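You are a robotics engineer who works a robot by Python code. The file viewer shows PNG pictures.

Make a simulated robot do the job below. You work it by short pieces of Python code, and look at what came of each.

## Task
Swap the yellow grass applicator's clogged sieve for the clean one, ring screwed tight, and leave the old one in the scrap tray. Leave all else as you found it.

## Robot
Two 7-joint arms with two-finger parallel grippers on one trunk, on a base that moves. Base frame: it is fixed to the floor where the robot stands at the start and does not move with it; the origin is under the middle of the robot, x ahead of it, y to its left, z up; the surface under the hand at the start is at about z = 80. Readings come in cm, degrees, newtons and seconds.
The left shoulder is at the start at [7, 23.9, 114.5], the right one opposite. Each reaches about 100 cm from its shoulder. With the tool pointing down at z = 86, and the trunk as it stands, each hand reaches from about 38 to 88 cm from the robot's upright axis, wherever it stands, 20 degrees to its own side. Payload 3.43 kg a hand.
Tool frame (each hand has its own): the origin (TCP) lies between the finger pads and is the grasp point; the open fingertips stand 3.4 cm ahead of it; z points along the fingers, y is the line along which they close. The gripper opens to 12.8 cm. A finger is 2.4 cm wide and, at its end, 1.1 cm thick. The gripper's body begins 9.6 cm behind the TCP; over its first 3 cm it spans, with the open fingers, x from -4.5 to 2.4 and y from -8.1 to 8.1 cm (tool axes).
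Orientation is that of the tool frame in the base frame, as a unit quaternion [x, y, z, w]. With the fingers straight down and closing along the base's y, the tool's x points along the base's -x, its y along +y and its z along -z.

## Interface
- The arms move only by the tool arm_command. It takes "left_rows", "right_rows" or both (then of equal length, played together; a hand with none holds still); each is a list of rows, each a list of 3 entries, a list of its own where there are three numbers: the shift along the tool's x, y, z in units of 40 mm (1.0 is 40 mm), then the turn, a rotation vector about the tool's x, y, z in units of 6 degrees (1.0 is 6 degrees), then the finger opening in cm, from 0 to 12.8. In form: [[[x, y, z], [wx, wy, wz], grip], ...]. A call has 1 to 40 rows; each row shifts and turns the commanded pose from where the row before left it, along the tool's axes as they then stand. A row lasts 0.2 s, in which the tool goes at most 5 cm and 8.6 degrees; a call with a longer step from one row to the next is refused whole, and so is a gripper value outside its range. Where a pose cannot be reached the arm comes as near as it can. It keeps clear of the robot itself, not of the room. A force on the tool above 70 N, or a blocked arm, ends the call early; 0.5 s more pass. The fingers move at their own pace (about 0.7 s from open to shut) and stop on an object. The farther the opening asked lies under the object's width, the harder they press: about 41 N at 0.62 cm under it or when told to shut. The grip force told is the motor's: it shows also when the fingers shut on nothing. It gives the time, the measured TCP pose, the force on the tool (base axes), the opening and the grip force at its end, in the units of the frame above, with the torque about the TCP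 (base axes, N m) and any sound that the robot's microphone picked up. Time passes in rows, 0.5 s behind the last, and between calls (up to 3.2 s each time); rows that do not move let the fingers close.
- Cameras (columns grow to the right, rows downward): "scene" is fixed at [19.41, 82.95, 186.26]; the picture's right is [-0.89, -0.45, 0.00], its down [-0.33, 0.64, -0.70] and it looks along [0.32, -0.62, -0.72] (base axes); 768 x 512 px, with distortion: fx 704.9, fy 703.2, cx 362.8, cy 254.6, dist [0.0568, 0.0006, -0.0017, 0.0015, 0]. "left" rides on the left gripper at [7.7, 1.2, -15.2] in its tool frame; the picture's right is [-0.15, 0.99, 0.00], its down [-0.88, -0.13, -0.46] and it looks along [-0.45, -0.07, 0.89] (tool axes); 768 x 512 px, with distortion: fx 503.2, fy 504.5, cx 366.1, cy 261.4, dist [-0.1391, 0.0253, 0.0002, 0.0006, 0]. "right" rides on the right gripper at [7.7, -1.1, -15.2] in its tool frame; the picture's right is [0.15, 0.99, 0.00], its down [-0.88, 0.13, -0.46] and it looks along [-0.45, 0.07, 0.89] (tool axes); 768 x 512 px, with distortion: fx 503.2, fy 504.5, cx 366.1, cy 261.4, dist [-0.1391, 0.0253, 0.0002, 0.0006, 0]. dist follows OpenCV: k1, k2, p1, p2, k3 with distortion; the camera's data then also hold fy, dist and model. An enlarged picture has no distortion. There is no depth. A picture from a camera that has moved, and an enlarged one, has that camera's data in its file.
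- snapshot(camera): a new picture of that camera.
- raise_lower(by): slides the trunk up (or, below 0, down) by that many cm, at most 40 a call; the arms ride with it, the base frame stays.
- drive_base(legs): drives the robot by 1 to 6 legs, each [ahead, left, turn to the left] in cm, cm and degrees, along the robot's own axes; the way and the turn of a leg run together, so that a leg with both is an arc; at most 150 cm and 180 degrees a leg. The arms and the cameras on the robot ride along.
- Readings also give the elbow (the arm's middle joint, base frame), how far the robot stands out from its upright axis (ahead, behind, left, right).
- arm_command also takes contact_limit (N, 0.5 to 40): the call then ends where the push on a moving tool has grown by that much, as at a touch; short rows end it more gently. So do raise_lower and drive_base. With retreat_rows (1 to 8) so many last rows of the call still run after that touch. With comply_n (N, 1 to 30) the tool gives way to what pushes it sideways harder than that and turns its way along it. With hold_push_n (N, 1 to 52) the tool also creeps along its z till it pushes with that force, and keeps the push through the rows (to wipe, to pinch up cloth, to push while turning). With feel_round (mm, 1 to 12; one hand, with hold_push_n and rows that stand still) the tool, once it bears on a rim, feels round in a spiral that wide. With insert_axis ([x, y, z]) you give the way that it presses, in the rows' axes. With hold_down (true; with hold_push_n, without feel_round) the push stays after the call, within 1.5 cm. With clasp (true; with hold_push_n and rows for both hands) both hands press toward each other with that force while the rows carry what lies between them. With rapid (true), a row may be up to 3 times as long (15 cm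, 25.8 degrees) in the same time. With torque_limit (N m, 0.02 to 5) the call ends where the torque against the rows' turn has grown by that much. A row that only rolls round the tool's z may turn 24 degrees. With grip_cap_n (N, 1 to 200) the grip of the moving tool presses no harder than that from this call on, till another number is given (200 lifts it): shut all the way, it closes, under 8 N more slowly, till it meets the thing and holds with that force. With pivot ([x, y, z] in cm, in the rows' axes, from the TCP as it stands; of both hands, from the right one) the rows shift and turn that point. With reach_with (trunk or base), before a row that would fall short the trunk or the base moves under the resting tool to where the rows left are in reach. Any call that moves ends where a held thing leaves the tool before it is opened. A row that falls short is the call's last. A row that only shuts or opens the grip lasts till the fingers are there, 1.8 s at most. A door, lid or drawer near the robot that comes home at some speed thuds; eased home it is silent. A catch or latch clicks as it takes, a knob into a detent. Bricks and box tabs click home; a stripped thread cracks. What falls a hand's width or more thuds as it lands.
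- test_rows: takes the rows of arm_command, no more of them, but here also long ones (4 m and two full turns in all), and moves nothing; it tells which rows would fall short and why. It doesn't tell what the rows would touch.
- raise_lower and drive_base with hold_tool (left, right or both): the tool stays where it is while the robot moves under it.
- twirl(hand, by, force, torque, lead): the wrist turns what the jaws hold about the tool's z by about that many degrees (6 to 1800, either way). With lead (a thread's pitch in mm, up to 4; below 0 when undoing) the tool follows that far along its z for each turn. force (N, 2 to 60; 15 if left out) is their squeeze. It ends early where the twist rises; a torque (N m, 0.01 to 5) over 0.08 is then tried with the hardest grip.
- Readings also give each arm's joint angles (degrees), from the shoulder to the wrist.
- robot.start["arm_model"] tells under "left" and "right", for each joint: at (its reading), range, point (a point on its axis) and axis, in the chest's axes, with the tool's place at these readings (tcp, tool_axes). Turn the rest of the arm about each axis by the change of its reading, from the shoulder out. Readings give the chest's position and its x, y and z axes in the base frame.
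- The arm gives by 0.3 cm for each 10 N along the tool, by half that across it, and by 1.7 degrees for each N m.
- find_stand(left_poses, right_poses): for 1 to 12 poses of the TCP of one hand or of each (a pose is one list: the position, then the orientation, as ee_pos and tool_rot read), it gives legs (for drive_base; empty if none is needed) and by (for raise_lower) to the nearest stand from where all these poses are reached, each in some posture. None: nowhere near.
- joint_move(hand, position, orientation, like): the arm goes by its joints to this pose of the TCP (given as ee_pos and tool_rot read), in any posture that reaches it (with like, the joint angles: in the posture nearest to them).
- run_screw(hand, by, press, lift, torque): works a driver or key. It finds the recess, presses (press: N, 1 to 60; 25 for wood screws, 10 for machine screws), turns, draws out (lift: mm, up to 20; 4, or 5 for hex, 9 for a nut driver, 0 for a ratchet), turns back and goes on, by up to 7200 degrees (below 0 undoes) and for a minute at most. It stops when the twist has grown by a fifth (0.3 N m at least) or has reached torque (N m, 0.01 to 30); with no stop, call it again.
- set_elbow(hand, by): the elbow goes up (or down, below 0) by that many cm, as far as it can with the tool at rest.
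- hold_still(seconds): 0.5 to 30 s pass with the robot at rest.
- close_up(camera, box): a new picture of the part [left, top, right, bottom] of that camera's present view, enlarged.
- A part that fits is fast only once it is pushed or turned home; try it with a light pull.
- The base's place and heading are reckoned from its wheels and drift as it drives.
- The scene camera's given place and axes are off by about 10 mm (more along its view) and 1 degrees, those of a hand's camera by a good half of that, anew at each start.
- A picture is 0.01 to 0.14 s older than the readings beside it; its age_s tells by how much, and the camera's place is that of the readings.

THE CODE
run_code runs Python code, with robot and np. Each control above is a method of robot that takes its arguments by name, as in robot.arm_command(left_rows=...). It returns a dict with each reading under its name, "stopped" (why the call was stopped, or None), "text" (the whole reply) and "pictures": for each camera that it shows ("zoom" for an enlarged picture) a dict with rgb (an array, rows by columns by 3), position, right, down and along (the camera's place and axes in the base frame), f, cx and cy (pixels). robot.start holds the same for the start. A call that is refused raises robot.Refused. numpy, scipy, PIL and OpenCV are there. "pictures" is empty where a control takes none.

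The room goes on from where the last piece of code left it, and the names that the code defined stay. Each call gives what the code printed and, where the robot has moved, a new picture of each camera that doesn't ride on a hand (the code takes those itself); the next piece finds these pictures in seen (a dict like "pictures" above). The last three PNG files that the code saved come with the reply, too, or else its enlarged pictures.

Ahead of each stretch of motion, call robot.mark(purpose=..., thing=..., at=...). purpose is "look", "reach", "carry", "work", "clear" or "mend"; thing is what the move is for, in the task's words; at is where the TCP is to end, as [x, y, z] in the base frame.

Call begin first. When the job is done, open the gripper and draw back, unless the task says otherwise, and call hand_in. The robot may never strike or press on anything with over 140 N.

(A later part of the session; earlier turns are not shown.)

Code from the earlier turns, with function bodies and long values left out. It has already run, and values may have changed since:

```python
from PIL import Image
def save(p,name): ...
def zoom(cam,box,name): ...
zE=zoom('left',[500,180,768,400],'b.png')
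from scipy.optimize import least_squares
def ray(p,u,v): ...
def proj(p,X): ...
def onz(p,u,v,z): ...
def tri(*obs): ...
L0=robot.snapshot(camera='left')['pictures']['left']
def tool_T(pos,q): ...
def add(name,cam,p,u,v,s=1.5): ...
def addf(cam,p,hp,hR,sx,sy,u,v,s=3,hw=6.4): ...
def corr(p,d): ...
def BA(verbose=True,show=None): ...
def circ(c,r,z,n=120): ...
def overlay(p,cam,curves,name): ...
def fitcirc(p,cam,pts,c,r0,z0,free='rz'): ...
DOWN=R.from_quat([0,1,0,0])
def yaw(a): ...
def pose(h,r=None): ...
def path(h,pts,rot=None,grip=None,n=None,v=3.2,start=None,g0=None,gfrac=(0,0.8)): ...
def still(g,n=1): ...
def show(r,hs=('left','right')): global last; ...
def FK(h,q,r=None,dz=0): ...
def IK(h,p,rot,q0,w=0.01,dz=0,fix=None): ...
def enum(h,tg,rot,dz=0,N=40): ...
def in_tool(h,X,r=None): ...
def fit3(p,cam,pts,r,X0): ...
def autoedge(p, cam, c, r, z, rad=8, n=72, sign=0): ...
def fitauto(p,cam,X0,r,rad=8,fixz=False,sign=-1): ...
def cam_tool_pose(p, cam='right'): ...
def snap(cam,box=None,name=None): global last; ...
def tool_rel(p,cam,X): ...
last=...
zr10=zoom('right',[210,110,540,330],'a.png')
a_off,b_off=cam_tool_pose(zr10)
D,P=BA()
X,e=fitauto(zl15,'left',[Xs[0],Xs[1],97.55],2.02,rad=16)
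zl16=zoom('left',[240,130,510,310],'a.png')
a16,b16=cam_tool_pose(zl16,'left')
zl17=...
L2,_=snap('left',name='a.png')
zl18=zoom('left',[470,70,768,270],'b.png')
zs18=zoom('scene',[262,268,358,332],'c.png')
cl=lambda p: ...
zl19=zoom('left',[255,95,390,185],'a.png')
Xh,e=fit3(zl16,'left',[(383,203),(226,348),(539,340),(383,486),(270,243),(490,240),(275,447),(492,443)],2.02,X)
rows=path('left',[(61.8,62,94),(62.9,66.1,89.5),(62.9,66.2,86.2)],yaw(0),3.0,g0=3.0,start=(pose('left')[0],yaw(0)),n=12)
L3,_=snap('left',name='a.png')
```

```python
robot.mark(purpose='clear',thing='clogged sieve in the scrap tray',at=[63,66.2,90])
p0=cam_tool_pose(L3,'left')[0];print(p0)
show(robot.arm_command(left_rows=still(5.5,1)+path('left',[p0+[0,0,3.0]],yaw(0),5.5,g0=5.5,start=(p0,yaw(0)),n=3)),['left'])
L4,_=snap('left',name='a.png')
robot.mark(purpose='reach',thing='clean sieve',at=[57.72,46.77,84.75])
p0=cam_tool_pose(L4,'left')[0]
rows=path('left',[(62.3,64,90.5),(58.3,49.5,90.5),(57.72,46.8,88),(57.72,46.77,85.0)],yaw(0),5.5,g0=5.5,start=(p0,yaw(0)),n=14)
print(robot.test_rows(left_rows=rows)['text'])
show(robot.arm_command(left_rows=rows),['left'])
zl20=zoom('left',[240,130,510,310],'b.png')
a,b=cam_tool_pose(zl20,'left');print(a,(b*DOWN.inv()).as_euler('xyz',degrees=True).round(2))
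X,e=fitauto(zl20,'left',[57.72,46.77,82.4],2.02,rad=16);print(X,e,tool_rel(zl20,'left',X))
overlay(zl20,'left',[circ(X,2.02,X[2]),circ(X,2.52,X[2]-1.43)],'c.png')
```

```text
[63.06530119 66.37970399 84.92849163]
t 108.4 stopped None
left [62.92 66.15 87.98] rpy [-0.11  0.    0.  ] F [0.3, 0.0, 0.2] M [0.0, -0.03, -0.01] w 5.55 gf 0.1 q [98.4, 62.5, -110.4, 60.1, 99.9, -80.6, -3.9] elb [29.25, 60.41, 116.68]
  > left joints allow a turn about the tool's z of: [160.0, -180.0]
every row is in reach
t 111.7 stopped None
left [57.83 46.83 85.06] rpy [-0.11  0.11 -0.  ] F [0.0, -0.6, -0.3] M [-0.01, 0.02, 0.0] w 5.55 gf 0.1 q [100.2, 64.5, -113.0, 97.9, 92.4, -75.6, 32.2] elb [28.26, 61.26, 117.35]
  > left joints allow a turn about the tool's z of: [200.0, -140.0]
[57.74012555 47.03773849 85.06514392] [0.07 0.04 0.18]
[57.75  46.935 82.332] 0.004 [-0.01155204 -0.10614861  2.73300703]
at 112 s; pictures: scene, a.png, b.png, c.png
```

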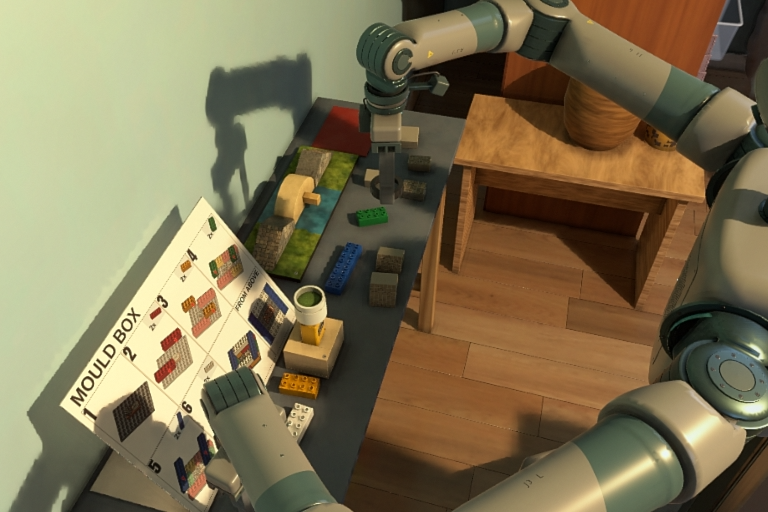

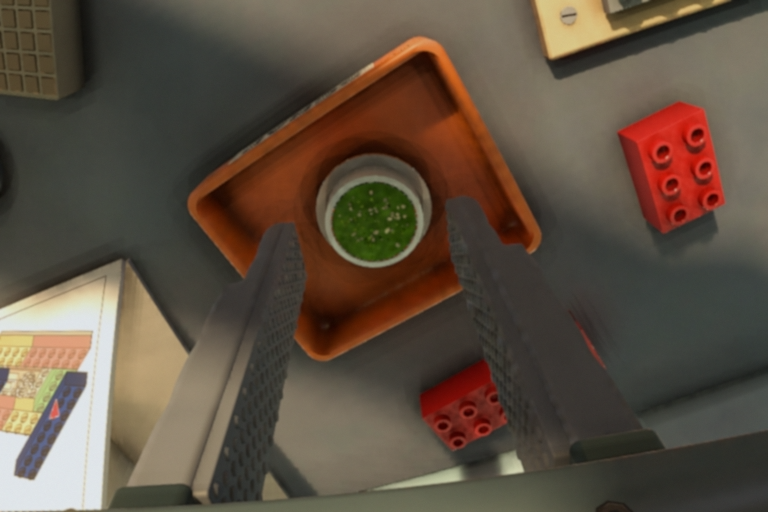

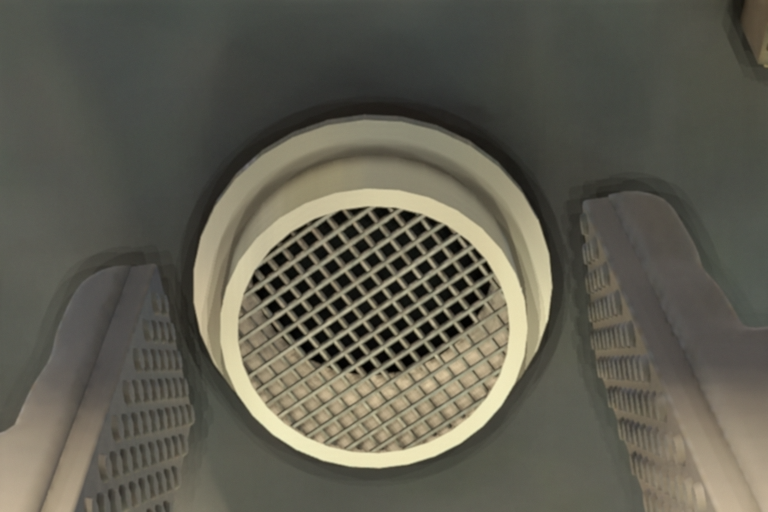

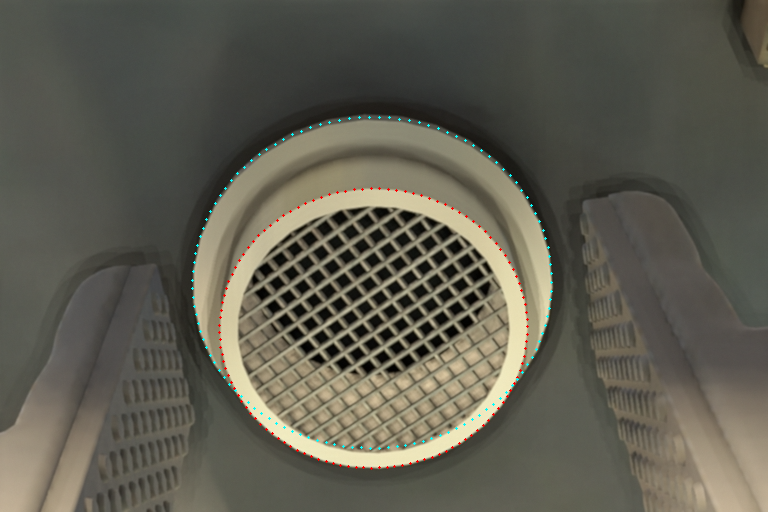

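```python
rows=[[[0.02/4,-0.11/4,0.45/4],[0,0,0],4.8]]+still(3.0,4)
show(robot.arm_command(left_rows=rows,grip_cap_n=16),['left'])
zl21=zoom('left',[240,130,510,310],'a.png')
a,b=cam_tool_pose(zl21,'left')
X,e=fitauto(zl21,'left',a+b.apply([-0.03,0,2.28]),2.02,rad=12);print(X,e,tool_rel(zl21,'left',X))
if last['left_grasp_force']>8 and 3.7<last['left_width']<4.3:
    robot.mark(purpose='carry',thing='clean sieve onto the applicator',at=[65.1,19.2,99.8])
    rows=path('left',[a+[0,-0.2,3.5],(59.5,40,97),(63.6,25,103.3),(65.0,19.8,103.3),(65.05,19.2,102.0)],yaw(0),3.0,g0=3.0,start=(a,yaw(0)),n=20)
    print(robot.test_rows(left_rows=rows)['text'])
    show(robot.arm_command(left_rows=rows),['left'])
    zl22=zoom('left',[240,100,510,280],'b.png')
    zl23=zoom('left',[240,130,510,310],'c.png')
```

```text
t 113.6 stopped None
left [57.81 46.61 84.58] rpy [-0.23  0.23 -0.  ] F [-0.6, 0.0, 0.0] M [0.06, -0.04, 0.0] w 3.94 gf 14.1 q [99.6, 64.3, -113.0, 97.8, 92.3, -75.1, 32.3] elb [28.11, 61.26, 116.89]
  > left joints allow a turn about the tool's z of: [200.0, -140.0]
[57.871 46.721 82.264] 0.003 [-5.26720477e-02 -1.23967754e-04  2.23265480e+00]
every row is in reach
t 118.2 stopped None
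left [ 65.08  19.14 102.27] rpy [-0.23  0.23 -0.  ] F [-0.6, 0.4, 0.0] M [0.0, 0.01, -0.01] w 3.94 gf 14.0 q [110.3, 33.2, -104.2, 90.4, 106.9, -87.0, 54.7] elb [42.5, 44.66, 127.0]
  > left joints allow a turn about the tool's z of: [220.0, -120.0]
at 118 s; pictures: scene, a.png, b.png, c.png
```

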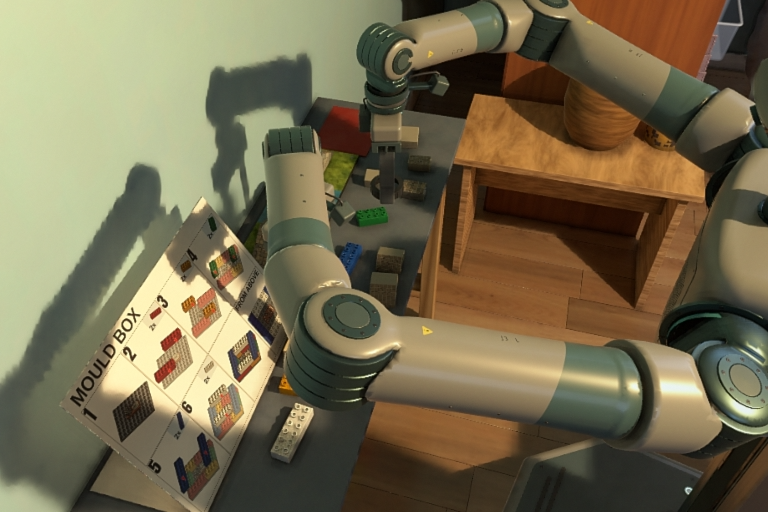

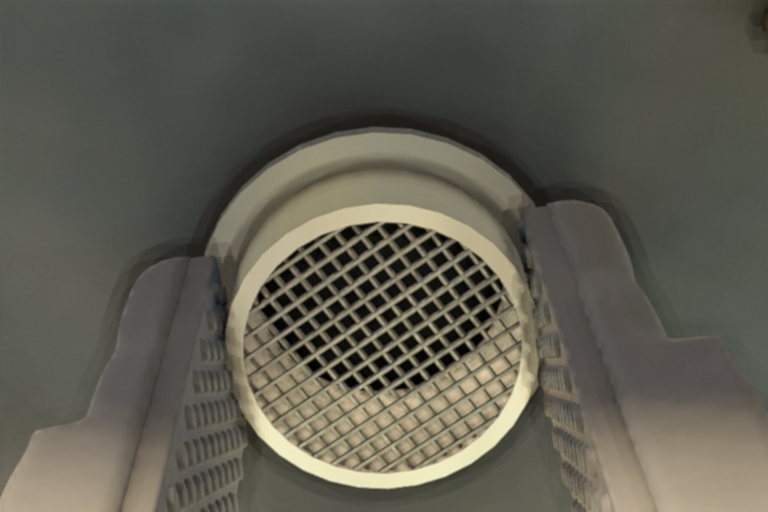

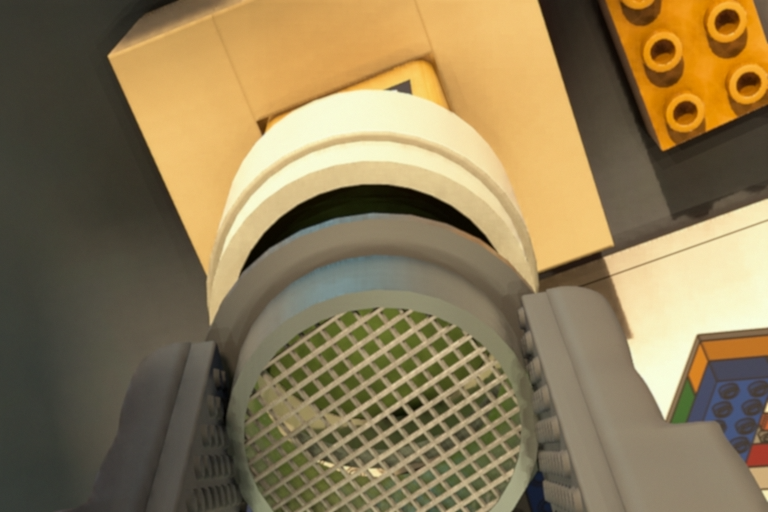

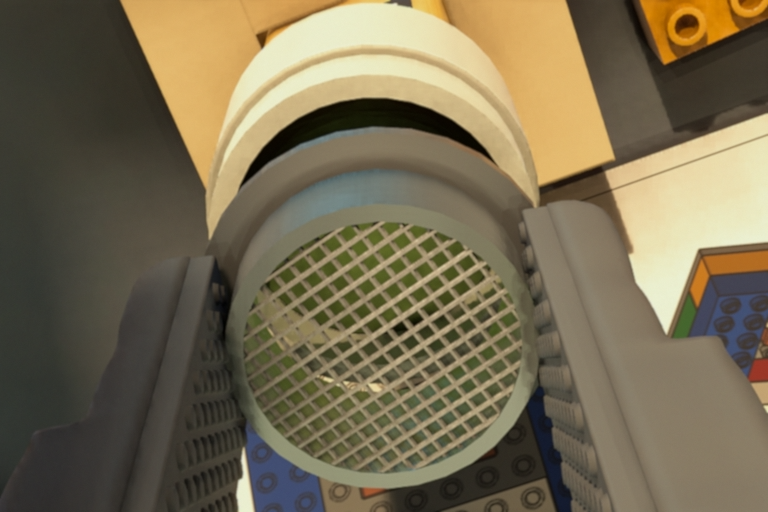

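```python
def fit2(p,cam,pts,r,z,X0):
    q=corr(p,D[cam]);W=np.array([onz(q,u,v,z)[:2] for u,v in pts])
    s=least_squares(lambda x:np.linalg.norm(W-x,axis=1)-r,X0[:2]);return np.r_[s.x,z],s.fun.round(2)
def arc(p,cam,X0,r,z,sign,a0,a1,rad=12):
    pts=autoedge(p,cam,X0,r,z,rad,n=73,sign=sign);ang=np.linspace(0,360,73)
    return fit2(p,cam,pts[(ang>=a0)&(ang<=a1)],r,z,np.array(X0))
for p in (zl17,zl22):
    M,e=arc(p,'left',[65.1,19.2],2.17,95.92,1,125,235);print(M.round(2),np.abs(e).max(),tool_rel(p,'left',M).round(2),cam_tool_pose(p,'left')[0].round(2))
d=tool_rel(zl22,'left',M)-np.array([-0.055,0,0]);print(d)
dx,dy=np.clip(d[:2],-0.15,0.15)
rows=[[[dx/4,dy/4,0.5/4],[0,0,0],3.0],[[0,0,0.4/4],[0,0,0],3.0]]+[[[0,0,0.2/4],[0,0,0],3.0]]*10
show(robot.arm_command(left_rows=rows,contact_limit=4),['left'])
zl24=zoom('left',[240,130,510,310],'a.png')
print(cam_tool_pose(zl24,'left')[0],a16)
```

```text
[65.12 19.07 95.92] 0.01 [-0.07 -0.06  6.28] [ 65.07  19.12 102.2 ]
[65.11 19.11 95.92] 0.01 [-0.02 -0.08  6.36] [ 65.1   19.2  102.28]
[ 0.03764865 -0.07543114  6.35583521]
t 121.1 stopped stopped in row 12 (left hand): the force on the tool changed by as much as was asked; the commanded pose now lies on the row's line, as far along as the tool got
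left [65.18 18.9  99.72] rpy [-0.23  0.23 -0.  ] F [0.1, -0.3, 1.4] M [0.07, 0.01, -0.01] w 3.94 gf 13.9 q [108.2, 33.4, -104.5, 91.3, 105.1, -85.5, 55.4] elb [42.98, 45.05, 125.61]
  > left joints allow a turn about the tool's z of: [230.0, -120.0]
  > stopped in row 12 (left hand): the force on the tool changed by as much as was asked; the commanded pose now lies on the row's line, as far along as the tool got
[65.05379152 19.1171503  99.77820084] [65.09761688 19.17527473 99.79829138]
at 121 s; pictures: scene, a.png
```

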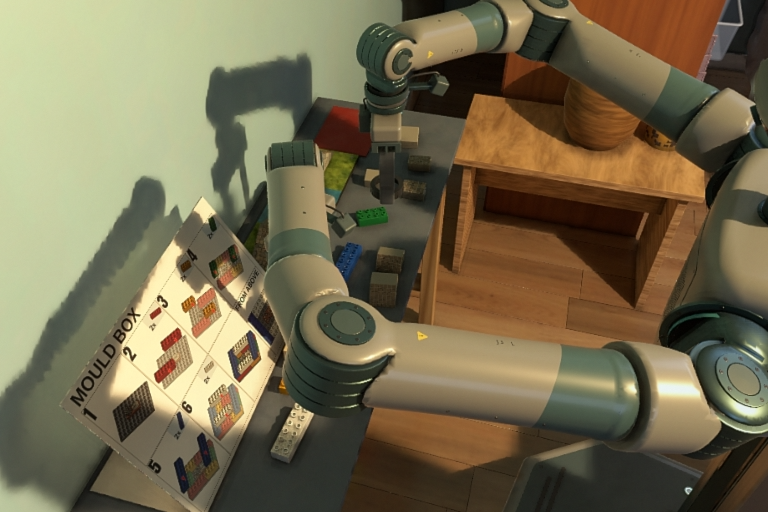

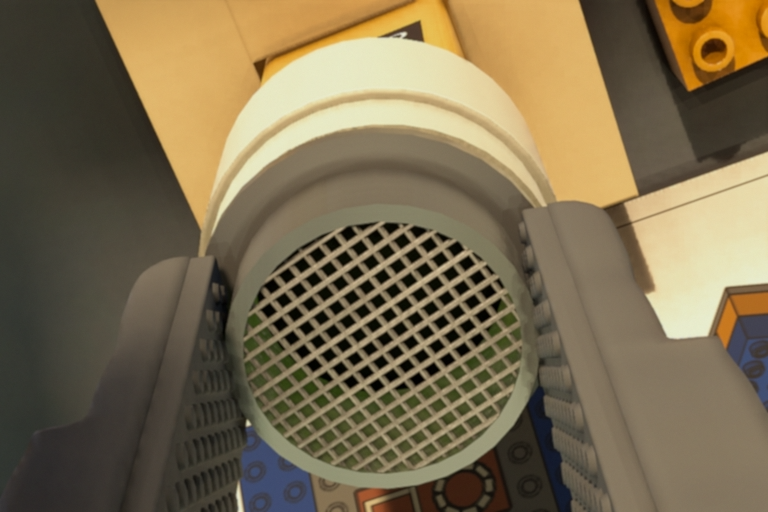

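```python
robot.mark(purpose='clear',thing='clean sieve on the applicator',at=[56,48,103])
pl=cam_tool_pose(zl24,'left')[0]
zr12=zoom('right',[210,110,540,330],'a.png')
pr,rr=cam_tool_pose(zr12);print(pr,(rr*DOWN.inv()).as_euler('xyz',degrees=True).round(2))
show(robot.arm_command(left_rows=still(5.6,1)+path('left',[pl+[0,0,3.0]],yaw(0),5.6,g0=5.6,start=(pl,yaw(0)),n=3)),['left'])
zl25=zoom('left',[240,60,510,240],'b.png')
pl=cam_tool_pose(zl25,'left')[0]
X,e=fitauto(zl25,'left',[65.1,19.12,97.5],2.02,rad=12);print('new sieve',X,e)
```

```text
[ 62.7802199   -4.97096271 105.30715576] [ 0.7   1.04 26.53]
t 122.7 stopped None
left [ 64.95  19.04 102.8 ] rpy [-0.23  0.23 -0.  ] F [0.0, -0.6, -0.2] M [0.01, 0.02, 0.05] w 5.65 gf 0.1 q [110.2, 33.3, -103.0, 90.4, 106.8, -88.2, 54.9] elb [42.2, 44.61, 126.86]
  > left joints allow a turn about the tool's z of: [230.0, -120.0]
new sieve [65.283 19.104 96.28 ] 0.072
at 123 s; pictures: scene, a.png, b.png
```

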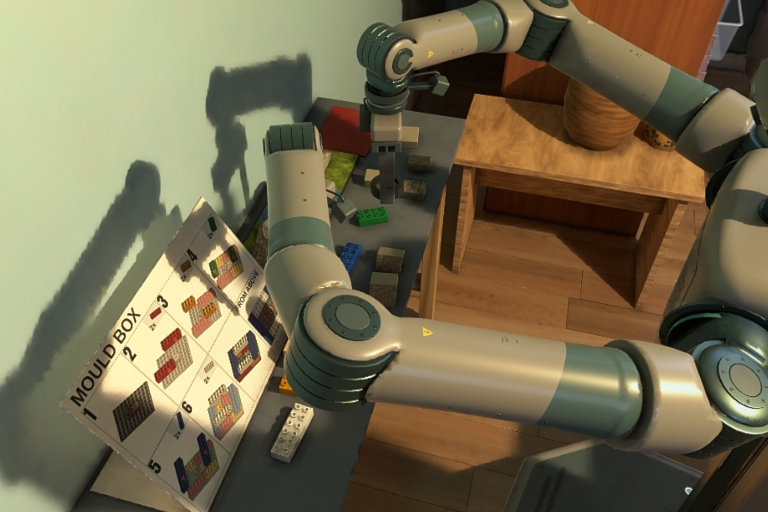

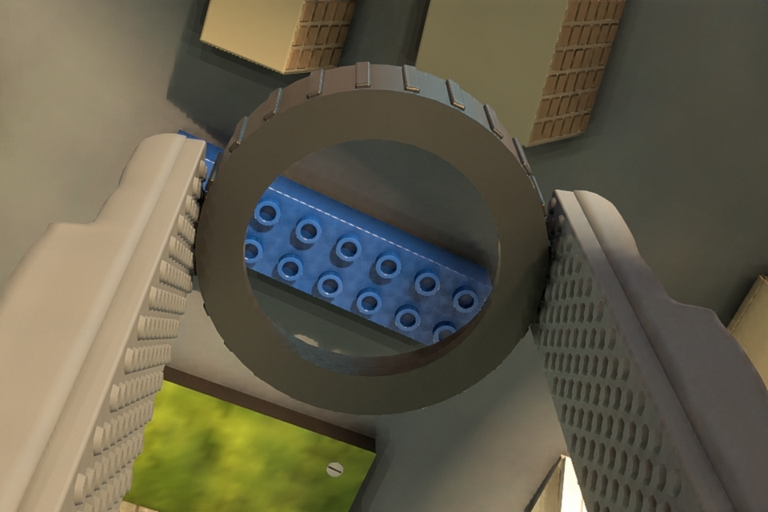

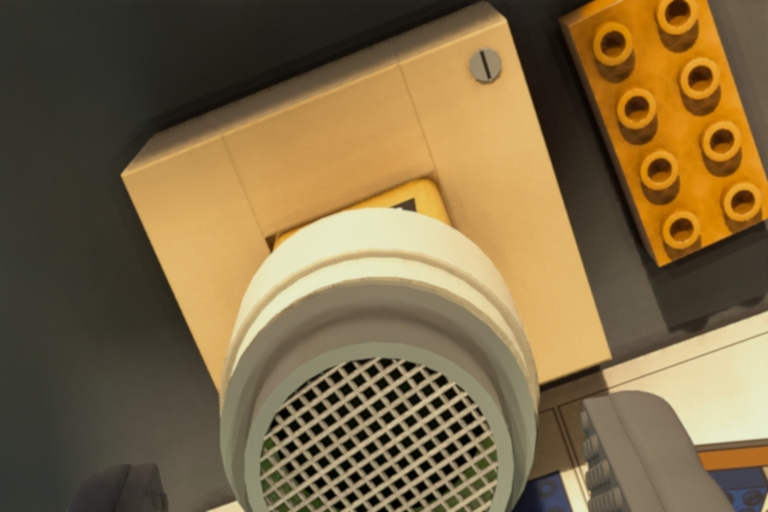

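```python
robot.mark(purpose='carry',thing='ring back onto the applicator',at=[65.03,19.1,99.0])
lrows=path('left',[(63.8,24,103.6),(56,48,103)],yaw(0),5.6,g0=5.6,start=(pl,yaw(0)),n=13)
rrows=path('right',[(64.7,14,104.6),(65.0,18.7,103.8),(65.03,19.08,102.2)],rr,4.5,g0=4.5,start=(pr,rr),n=15)
rrows=still(4.5,3)+rrows
lrows=lrows+still(5.6,len(rrows)-len(lrows))
print(robot.test_rows(left_rows=lrows,right_rows=rrows)['text'])
show(robot.arm_command(left_rows=lrows,right_rows=rrows))
zr13=zoom('right',[210,80,540,300],'a.png')
zs13=zoom('scene',[250,250,370,330],'b.png')
```

```text
every row is in reach
t 126.7 stopped None
left [ 56.07  47.84 102.89] rpy [-0.23  0.34 -0.  ] F [-1.3, -0.4, 0.7] M [-0.02, 0.01, 0.04] w 5.65 gf 0.1 q [115.4, 66.4, -104.9, 97.9, 101.1, -97.0, 30.8] elb [25.19, 61.88, 122.18]
right [ 65.24  19.29 102.25] rpy [ 0.6   1.04 26.6 ] F [0.7, 0.4, -0.4] M [-0.01, 0.01, -0.02] w 5.81 gf 39.2 q [99.9, -15.9, -86.2, 45.6, -82.9, 97.6, -144.1] elb [46.91, -8.73, 121.69]
  > left joints allow a turn about the tool's z of: [200.0, -140.0]
  > right joints allow a turn about the tool's z of: [320.0, -20.0]
at 127 s; pictures: scene, a.png, b.png
```

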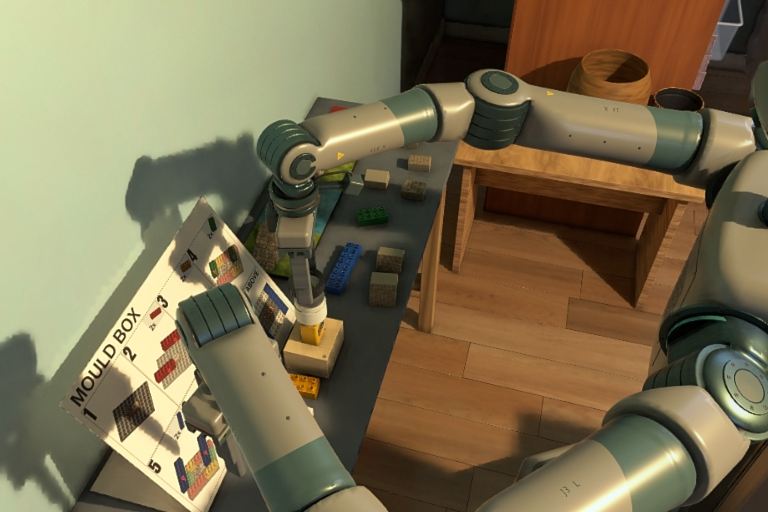

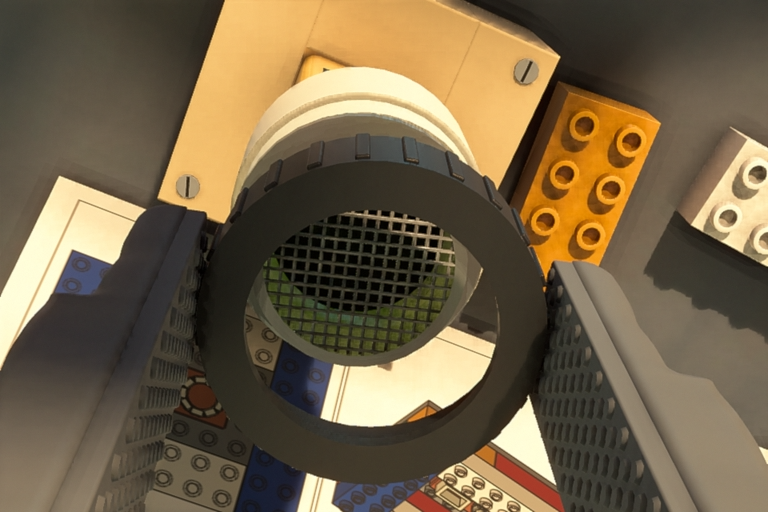

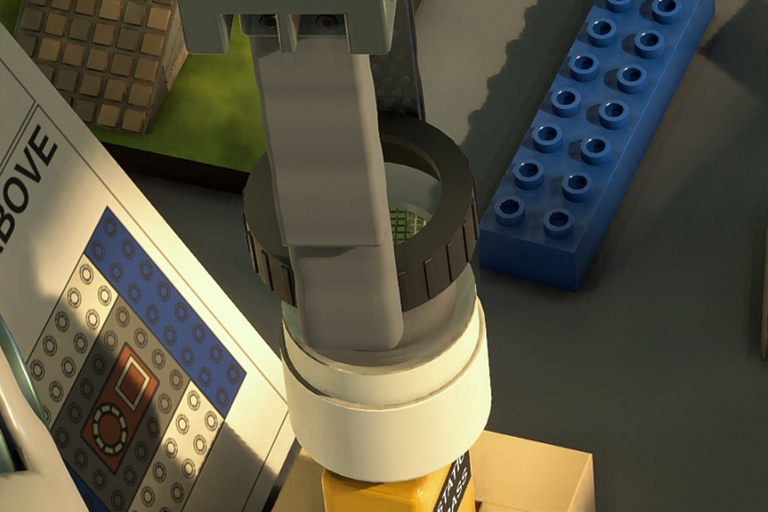

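```python
zr14=zoom('right',[285,95,450,205],'a.png')
zr15=zoom('right',[290,150,455,260],'b.png')
a,b=cam_tool_pose(zr13);print(a,(b*DOWN.inv()).as_euler('xyz',degrees=True).round(2))
rc=a+b.apply([-0.045,0.04,2.0]);print('ring centre',rc)
M=np.array([65.07,19.1])
cs2=[circ(M,2.02,97.45),circ(M,2.52,96.03),circ(M,2.7,91.7),circ(M,2.7,94.8)]
overlay(zr14,'right',cs2,'a.png');overlay(zr15,'right',cs2+[circ(rc,2.09,rc[2])],'b.png')
overlay(zr10,'right',cs2,'c.png')
```

```text
[ 65.10141676  19.11853338 102.21082573] [ 0.57  0.99 26.48]
ring centre [ 65.08419809  19.17671767 100.21083995]
at 127 s; pictures: a.png, b.png, c.png
```

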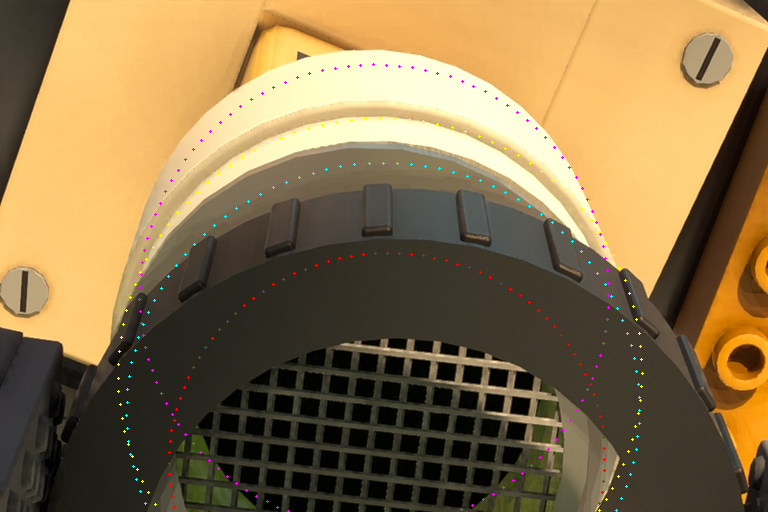

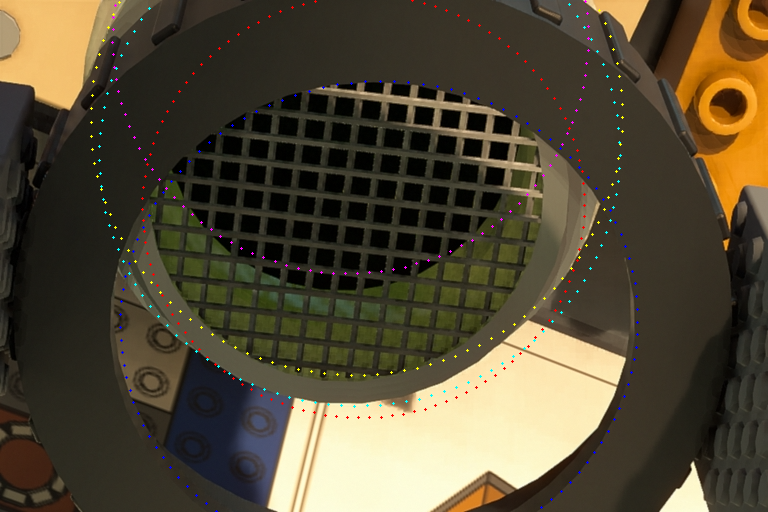

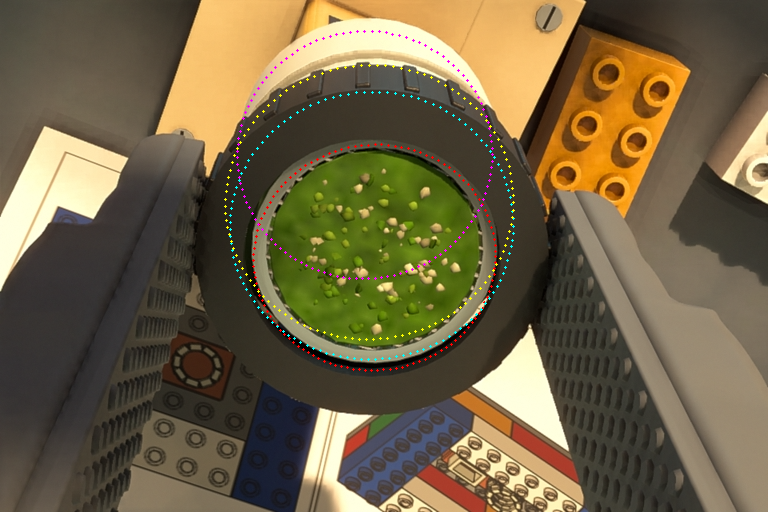

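```python
Ms,e=fit2(zr15,'right',[(355,404),(240,381),(165,318),(460,376),(535,305),(569,220)],2.02,97.45,np.array([65,19.1]));print('sieve',Ms,e)
Mf,e=fit2(zr14,'right',[(385,148),(250,183),(500,176),(175,247),(565,226)],2.52,96.03,np.array([65,19.1]));print('flange',Mf,e)
Mc,e=fit2(zr14,'right',[(378,50),(250,85),(490,85),(170,160),(560,150)],2.7,91.7,np.array([65,19.1]));print('cup bottom',Mc,e)
Xr,e=fit3(zr13,'right',[(372,161),(199,320),(549,325),(372,481),(250,203),(497,207),(245,431),(503,435)],2.88,rc);print('ring',Xr,e,tool_rel(zr13,'right',Xr))
Xr2,e=fit2(zr15,'right',[(380,82),(111,310),(631,310),(200,147),(560,151)],2.09,rc[2],rc);print('ring inner',Xr2,e)
print('at off: sieve',fit2(zr10,'right',[(374,362),(252,258),(497,245),(290,333),(455,331)],2.02,97.45,np.array([65,19.1])),'ring',a_off+b_off.apply([-0.045,0.04,2.0]))
```

```text
sieve [65.0531354  18.91151821 97.45      ] [-0.02  0.01  0.01  0.   -0.    0.02]
flange [64.98490989 18.99220526 96.03      ] [ 0.   -0.    0.01 -0.   -0.01]
cup bottom [64.99329071 18.97130974 91.7       ] [ 0.02 -0.01 -0.    0.   -0.01]
ring [ 65.07116454  19.15828177 100.23958774] [-0.04  0.01  0.01 -0.06  0.06 -0.04 -0.02  0.07] [-0.02462113  0.02959049  1.971495  ]
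ring inner [ 65.11663797  19.13608329 100.21083995] [-0.01  0.03  0.   -0.01  0.02]
at off: sieve (array([64.94626718, 19.00616792, 97.45      ]), array([-0.  ,  0.01,  0.03,  0.02, -0.01])) ring [64.98975266 19.04832123 97.69417156]
at 127 s; pictures: none, as the robot has not moved
```

```python
rows=path('right',[a+[-0.06,-0.2,-1.0],a+[-0.06,-0.2,-2.1]],b,4.5,g0=4.5,start=(a,b),n=4)
show(robot.arm_command(right_rows=rows,contact_limit=4),['right'])
zr16=zoom('right',[210,110,540,330],'a.png')
zr17=zoom('right',[290,160,455,270],'b.png')
zs17=zoom('scene',[250,260,370,340],'c.png')
a,b=cam_tool_pose(zr16);print(a,(b*DOWN.inv()).as_euler('xyz',degrees=True).round(2))
```

```text
t 128.1 stopped None
right [ 65.27  18.97 100.19] rpy [ 0.6   1.04 26.6 ] F [0.4, 0.2, 0.0] M [0.01, -0.01, 0.0] w 5.81 gf 39.7 q [98.2, -14.9, -87.1, 47.7, -83.7, 96.1, -143.3] elb [47.29, -9.71, 120.48]
  > right joints allow a turn about the tool's z of: [320.0, -20.0]
[ 65.0217332   18.94586679 100.1579501 ] [ 0.66  1.03 26.47]
at 128 s; pictures: scene, a.png, b.png, c.png
```

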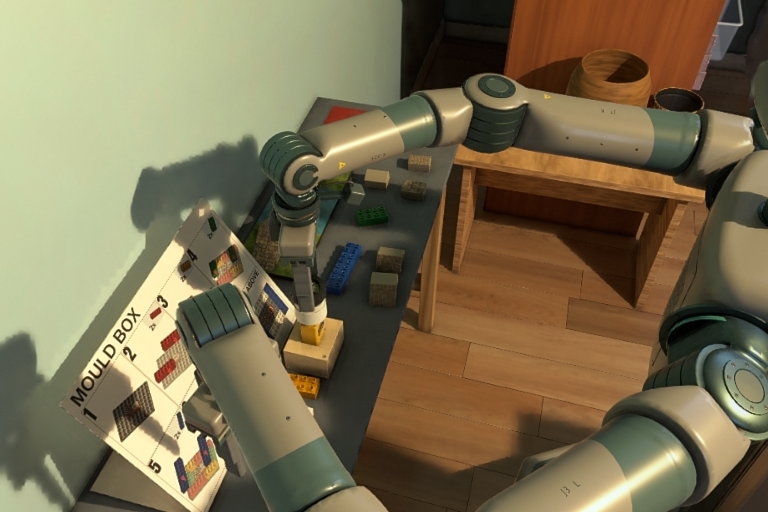

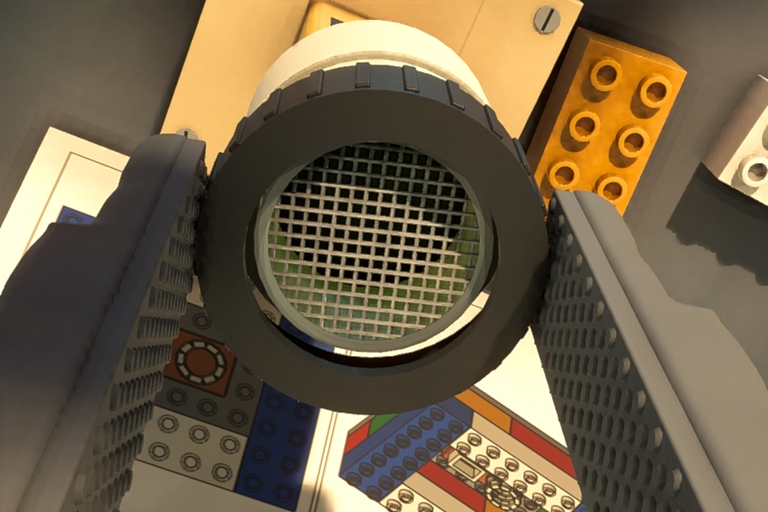

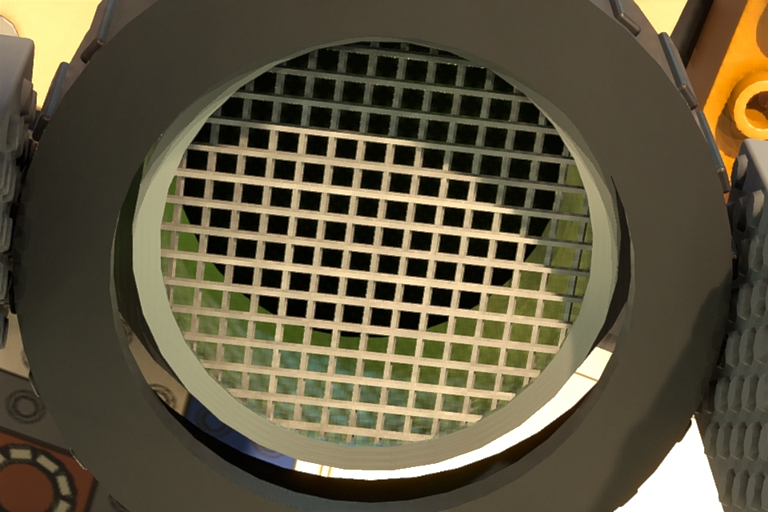

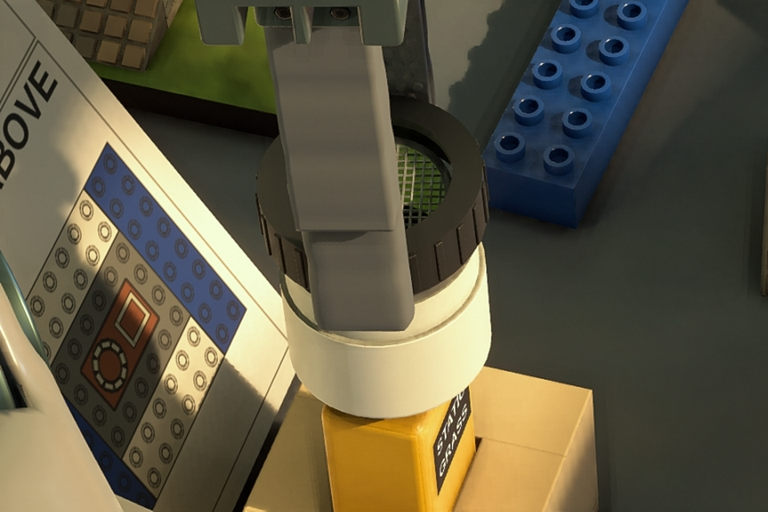

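```python
Ms,e=fit2(zr17,'right',[(375,470),(133,240),(618,250),(200,397),(545,402),(150,168)],2.02,97.45,np.array([65,19.1]));print('sieve',Ms,e,'ring',a+b.apply([-0.035,0.035,2.0]))
dn=b.inv().apply([0,0,-0.12])/4
rows=[[dn.tolist(),[0,0,0],4.5]]*13
show(robot.arm_command(right_rows=rows,contact_limit=4),['right'])
zr18=zoom('right',[210,110,540,330],'a.png')
zs19=zoom('scene',[250,260,370,340],'c.png')
a,b=cam_tool_pose(zr18);print(a,(b*DOWN.inv()).as_euler('xyz',degrees=True).round(2))
```

```text
sieve [64.97192596 18.99344207 97.45      ] [ 0.01  0.01 -0.   -0.01 -0.01 -0.01] ring [64.99510404 18.99757636 98.15818336]
t 130.2 stopped stopped in row 8 (right hand): the force on the tool changed by as much as was asked; the commanded pose now lies on the row's line, as far along as the tool got
right [65.14 18.96 99.8 ] rpy [ 0.6   1.04 26.6 ] F [0.5, 0.4, 0.7] M [-0.01, -0.01, 0.03] w 5.81 gf 39.5 q [97.9, -14.9, -87.3, 48.0, -83.9, 95.8, -143.0] elb [47.45, -9.66, 119.94]
  > right joints allow a turn about the tool's z of: [320.0, -20.0]
  > stopped in row 8 (right hand): the force on the tool changed by as much as was asked; the commanded pose now lies on the row's line, as far along as the tool got
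[64.99969477 19.03219436 99.62362979] [ 0.56  1.12 26.49]
at 130 s; pictures: scene, a.png, c.png
```

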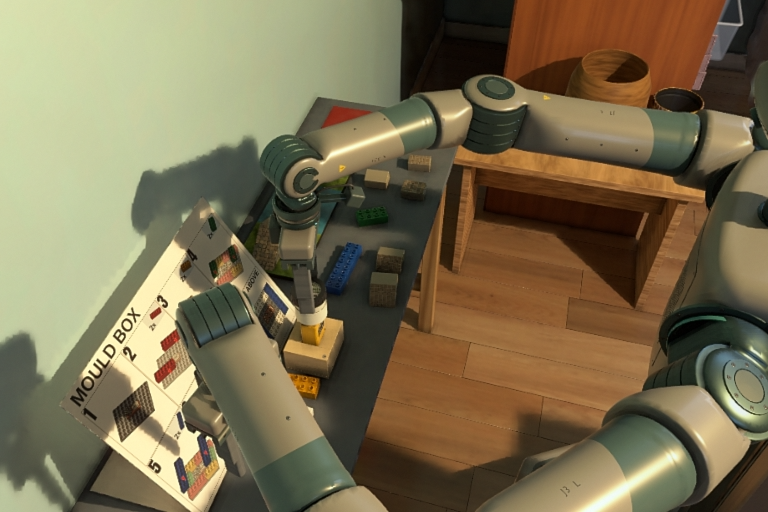

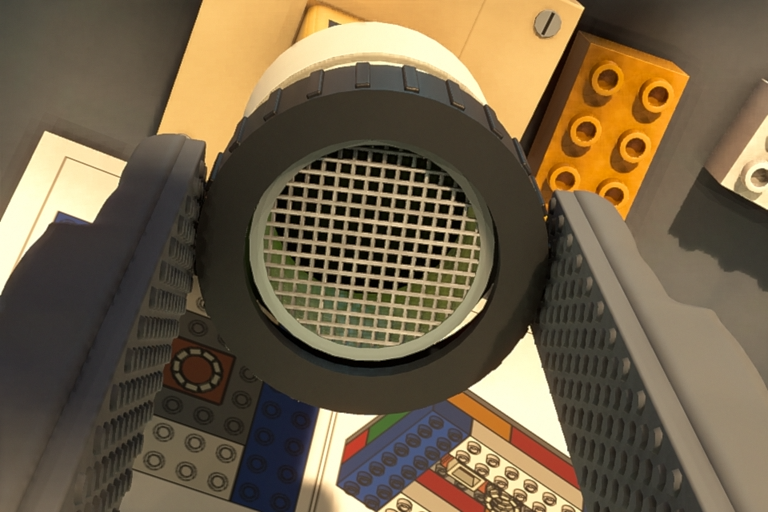

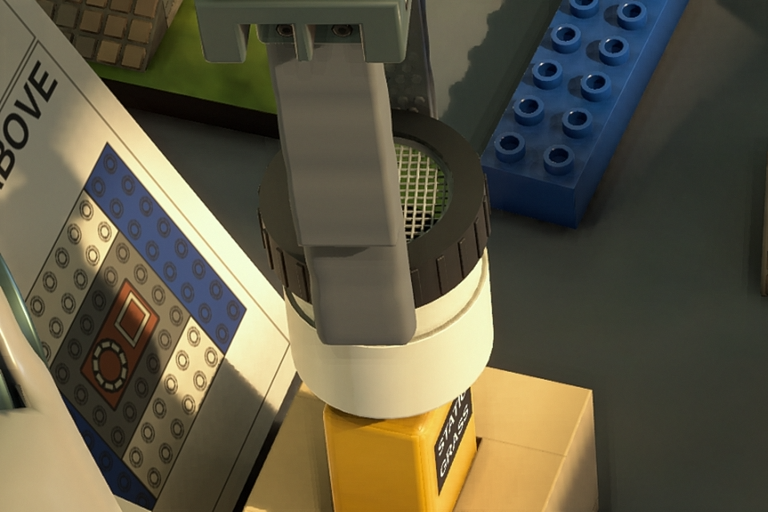

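```python
zr19=zoom('right',[290,160,455,270],'a.png')
from PIL import ImageOps
im=zr19['rgb'].astype(float);Image.fromarray((255*(im/255)**0.55).astype('uint8')).save('a.png')
zs20=zoom('scene',[280,282,346,326],'b.png')
zr20=zoom('right',[290,110,455,220],'c.png')
```

```text
at 130 s; pictures: a.png, b.png, c.png
```

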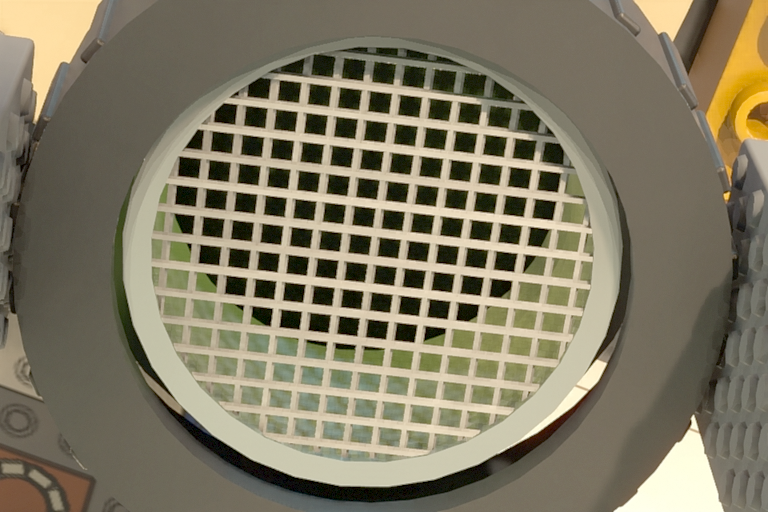

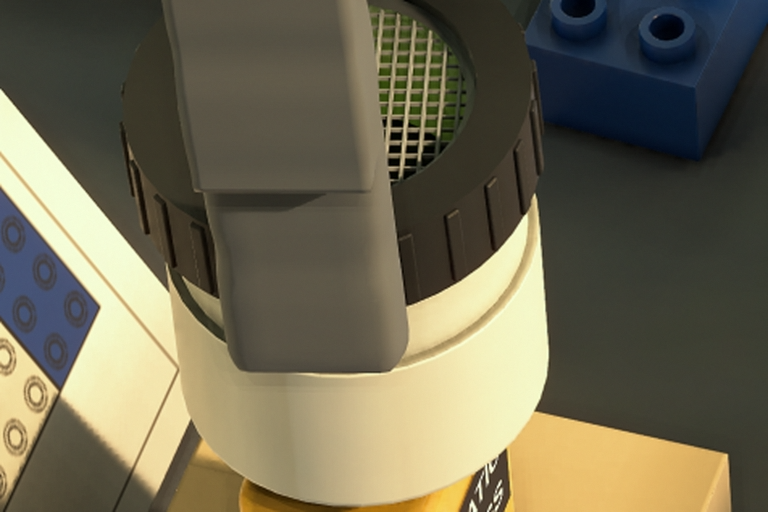

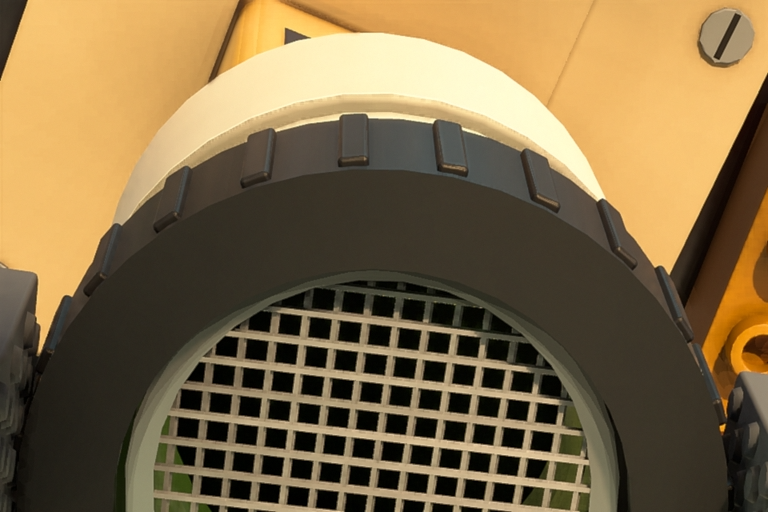

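```python
robot.mark(purpose='work',thing='seat the ring on its thread',at=[65.0,19.0,99.1])
r=robot.arm_command(right_rows=still(4.5,3),hold_push_n=7,feel_round=2)
show(r,['right'])
zr21=zoom('right',[210,110,540,330],'a.png')
zs21=zoom('scene',[280,282,346,326],'b.png')
a,b=cam_tool_pose(zr21);print(a,(b*DOWN.inv()).as_euler('xyz',degrees=True).round(2))
```

```text
t 136.7 stopped stopped in row 3 (right hand): it sank and bears again, or is held from two sides; the commanded pose is now the measured one
right [65.33 19.19 99.14] rpy [-0.11  0.03 25.65] F [0.0, 0.2, 1.2] M [0.0, 0.11, 0.01] w 5.81 gf 39.3 q [97.6, -14.6, -87.9, 49.4, -84.8, 94.7, -141.4] elb [47.29, -10.15, 119.96]
  > right joints allow a turn about the tool's z of: [310.0, -30.0]
  > the right tool went since the first touch: [0.14, 0.08, -0.61]
  > stopped in row 3 (right hand): it sank and bears again, or is held from two sides; the commanded pose is now the measured one
[65.1957467  19.08140992 99.0001356 ] [ 0.12 -0.06 25.81]
at 137 s; pictures: scene, a.png, b.png
```

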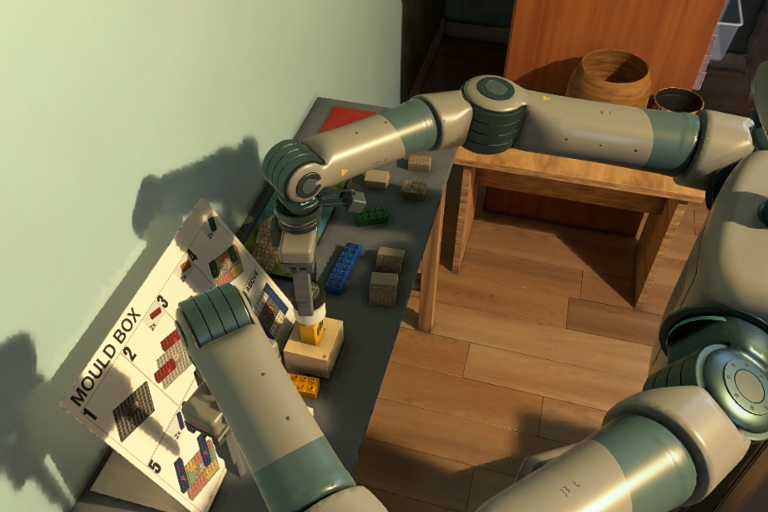

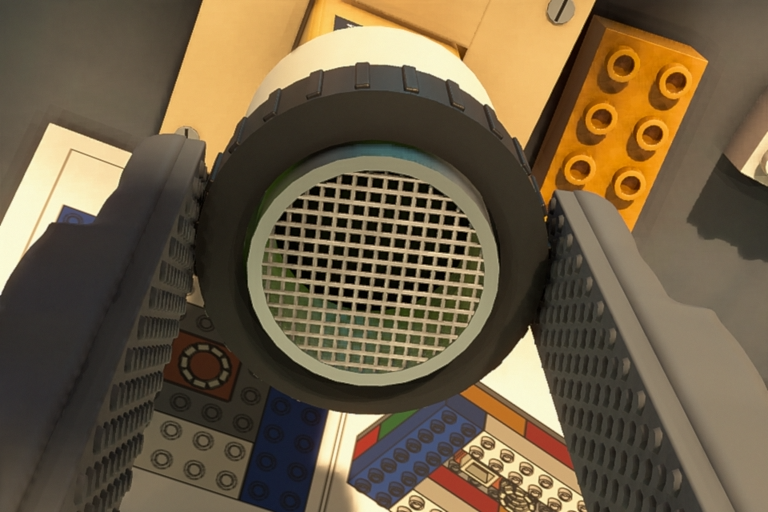

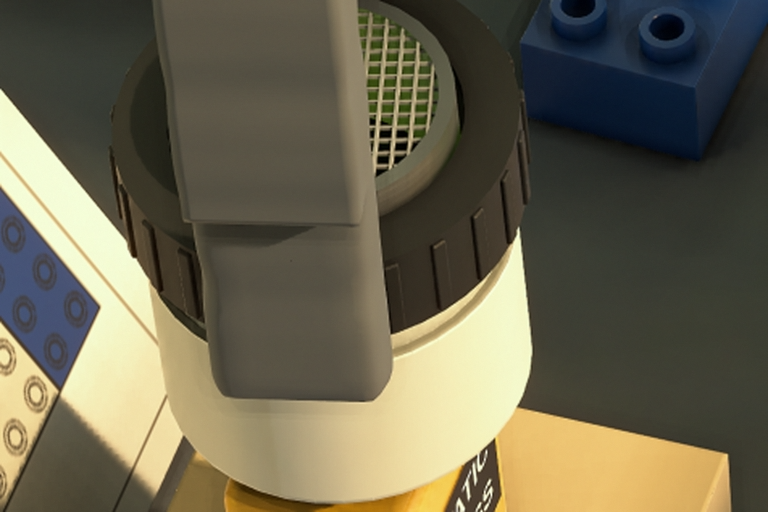

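```python
robot.mark(purpose='work',thing='screw the ring tight',at=[65.03,19.05,98.35])
d=b.inv().apply([-0.15,-0.04,0])/4
rows=[[d.tolist(),[0,0,1],4.5]]+[[[0,0,0],[0,0,2],4.5]]*9+[[[0,0,0],[0,0,1],4.5]]
r=robot.arm_command(right_rows=rows,hold_push_n=4,torque_limit=0.25)
show(r,['right'])
zr22=zoom('right',[210,110,540,330],'a.png')
zs22=zoom('scene',[250,260,370,340],'b.png')
a,b=cam_tool_pose(zr22);print(a,(b*DOWN.inv()).as_euler('xyz',degrees=True).round(2))
```

```text
t 139.5 stopped None
right [64.9  19.03 98.96] rpy [ 9.000e-02 -2.400e-01 -9.389e+01] F [-0.2, -0.4, 5.4] M [-0.16, 0.19, 0.03] w 5.81 gf 39.5 q [98.8, -14.5, -90.8, 50.0, -81.9, 93.1, -21.4] elb [47.31, -10.19, 120.61]
  > right joints allow a turn about the tool's z of: [190.0, -150.0]
[64.95418353 19.2344586  98.93805136] [  0.23  -0.25 -93.91]
at 140 s; pictures: scene, a.png, b.png
```

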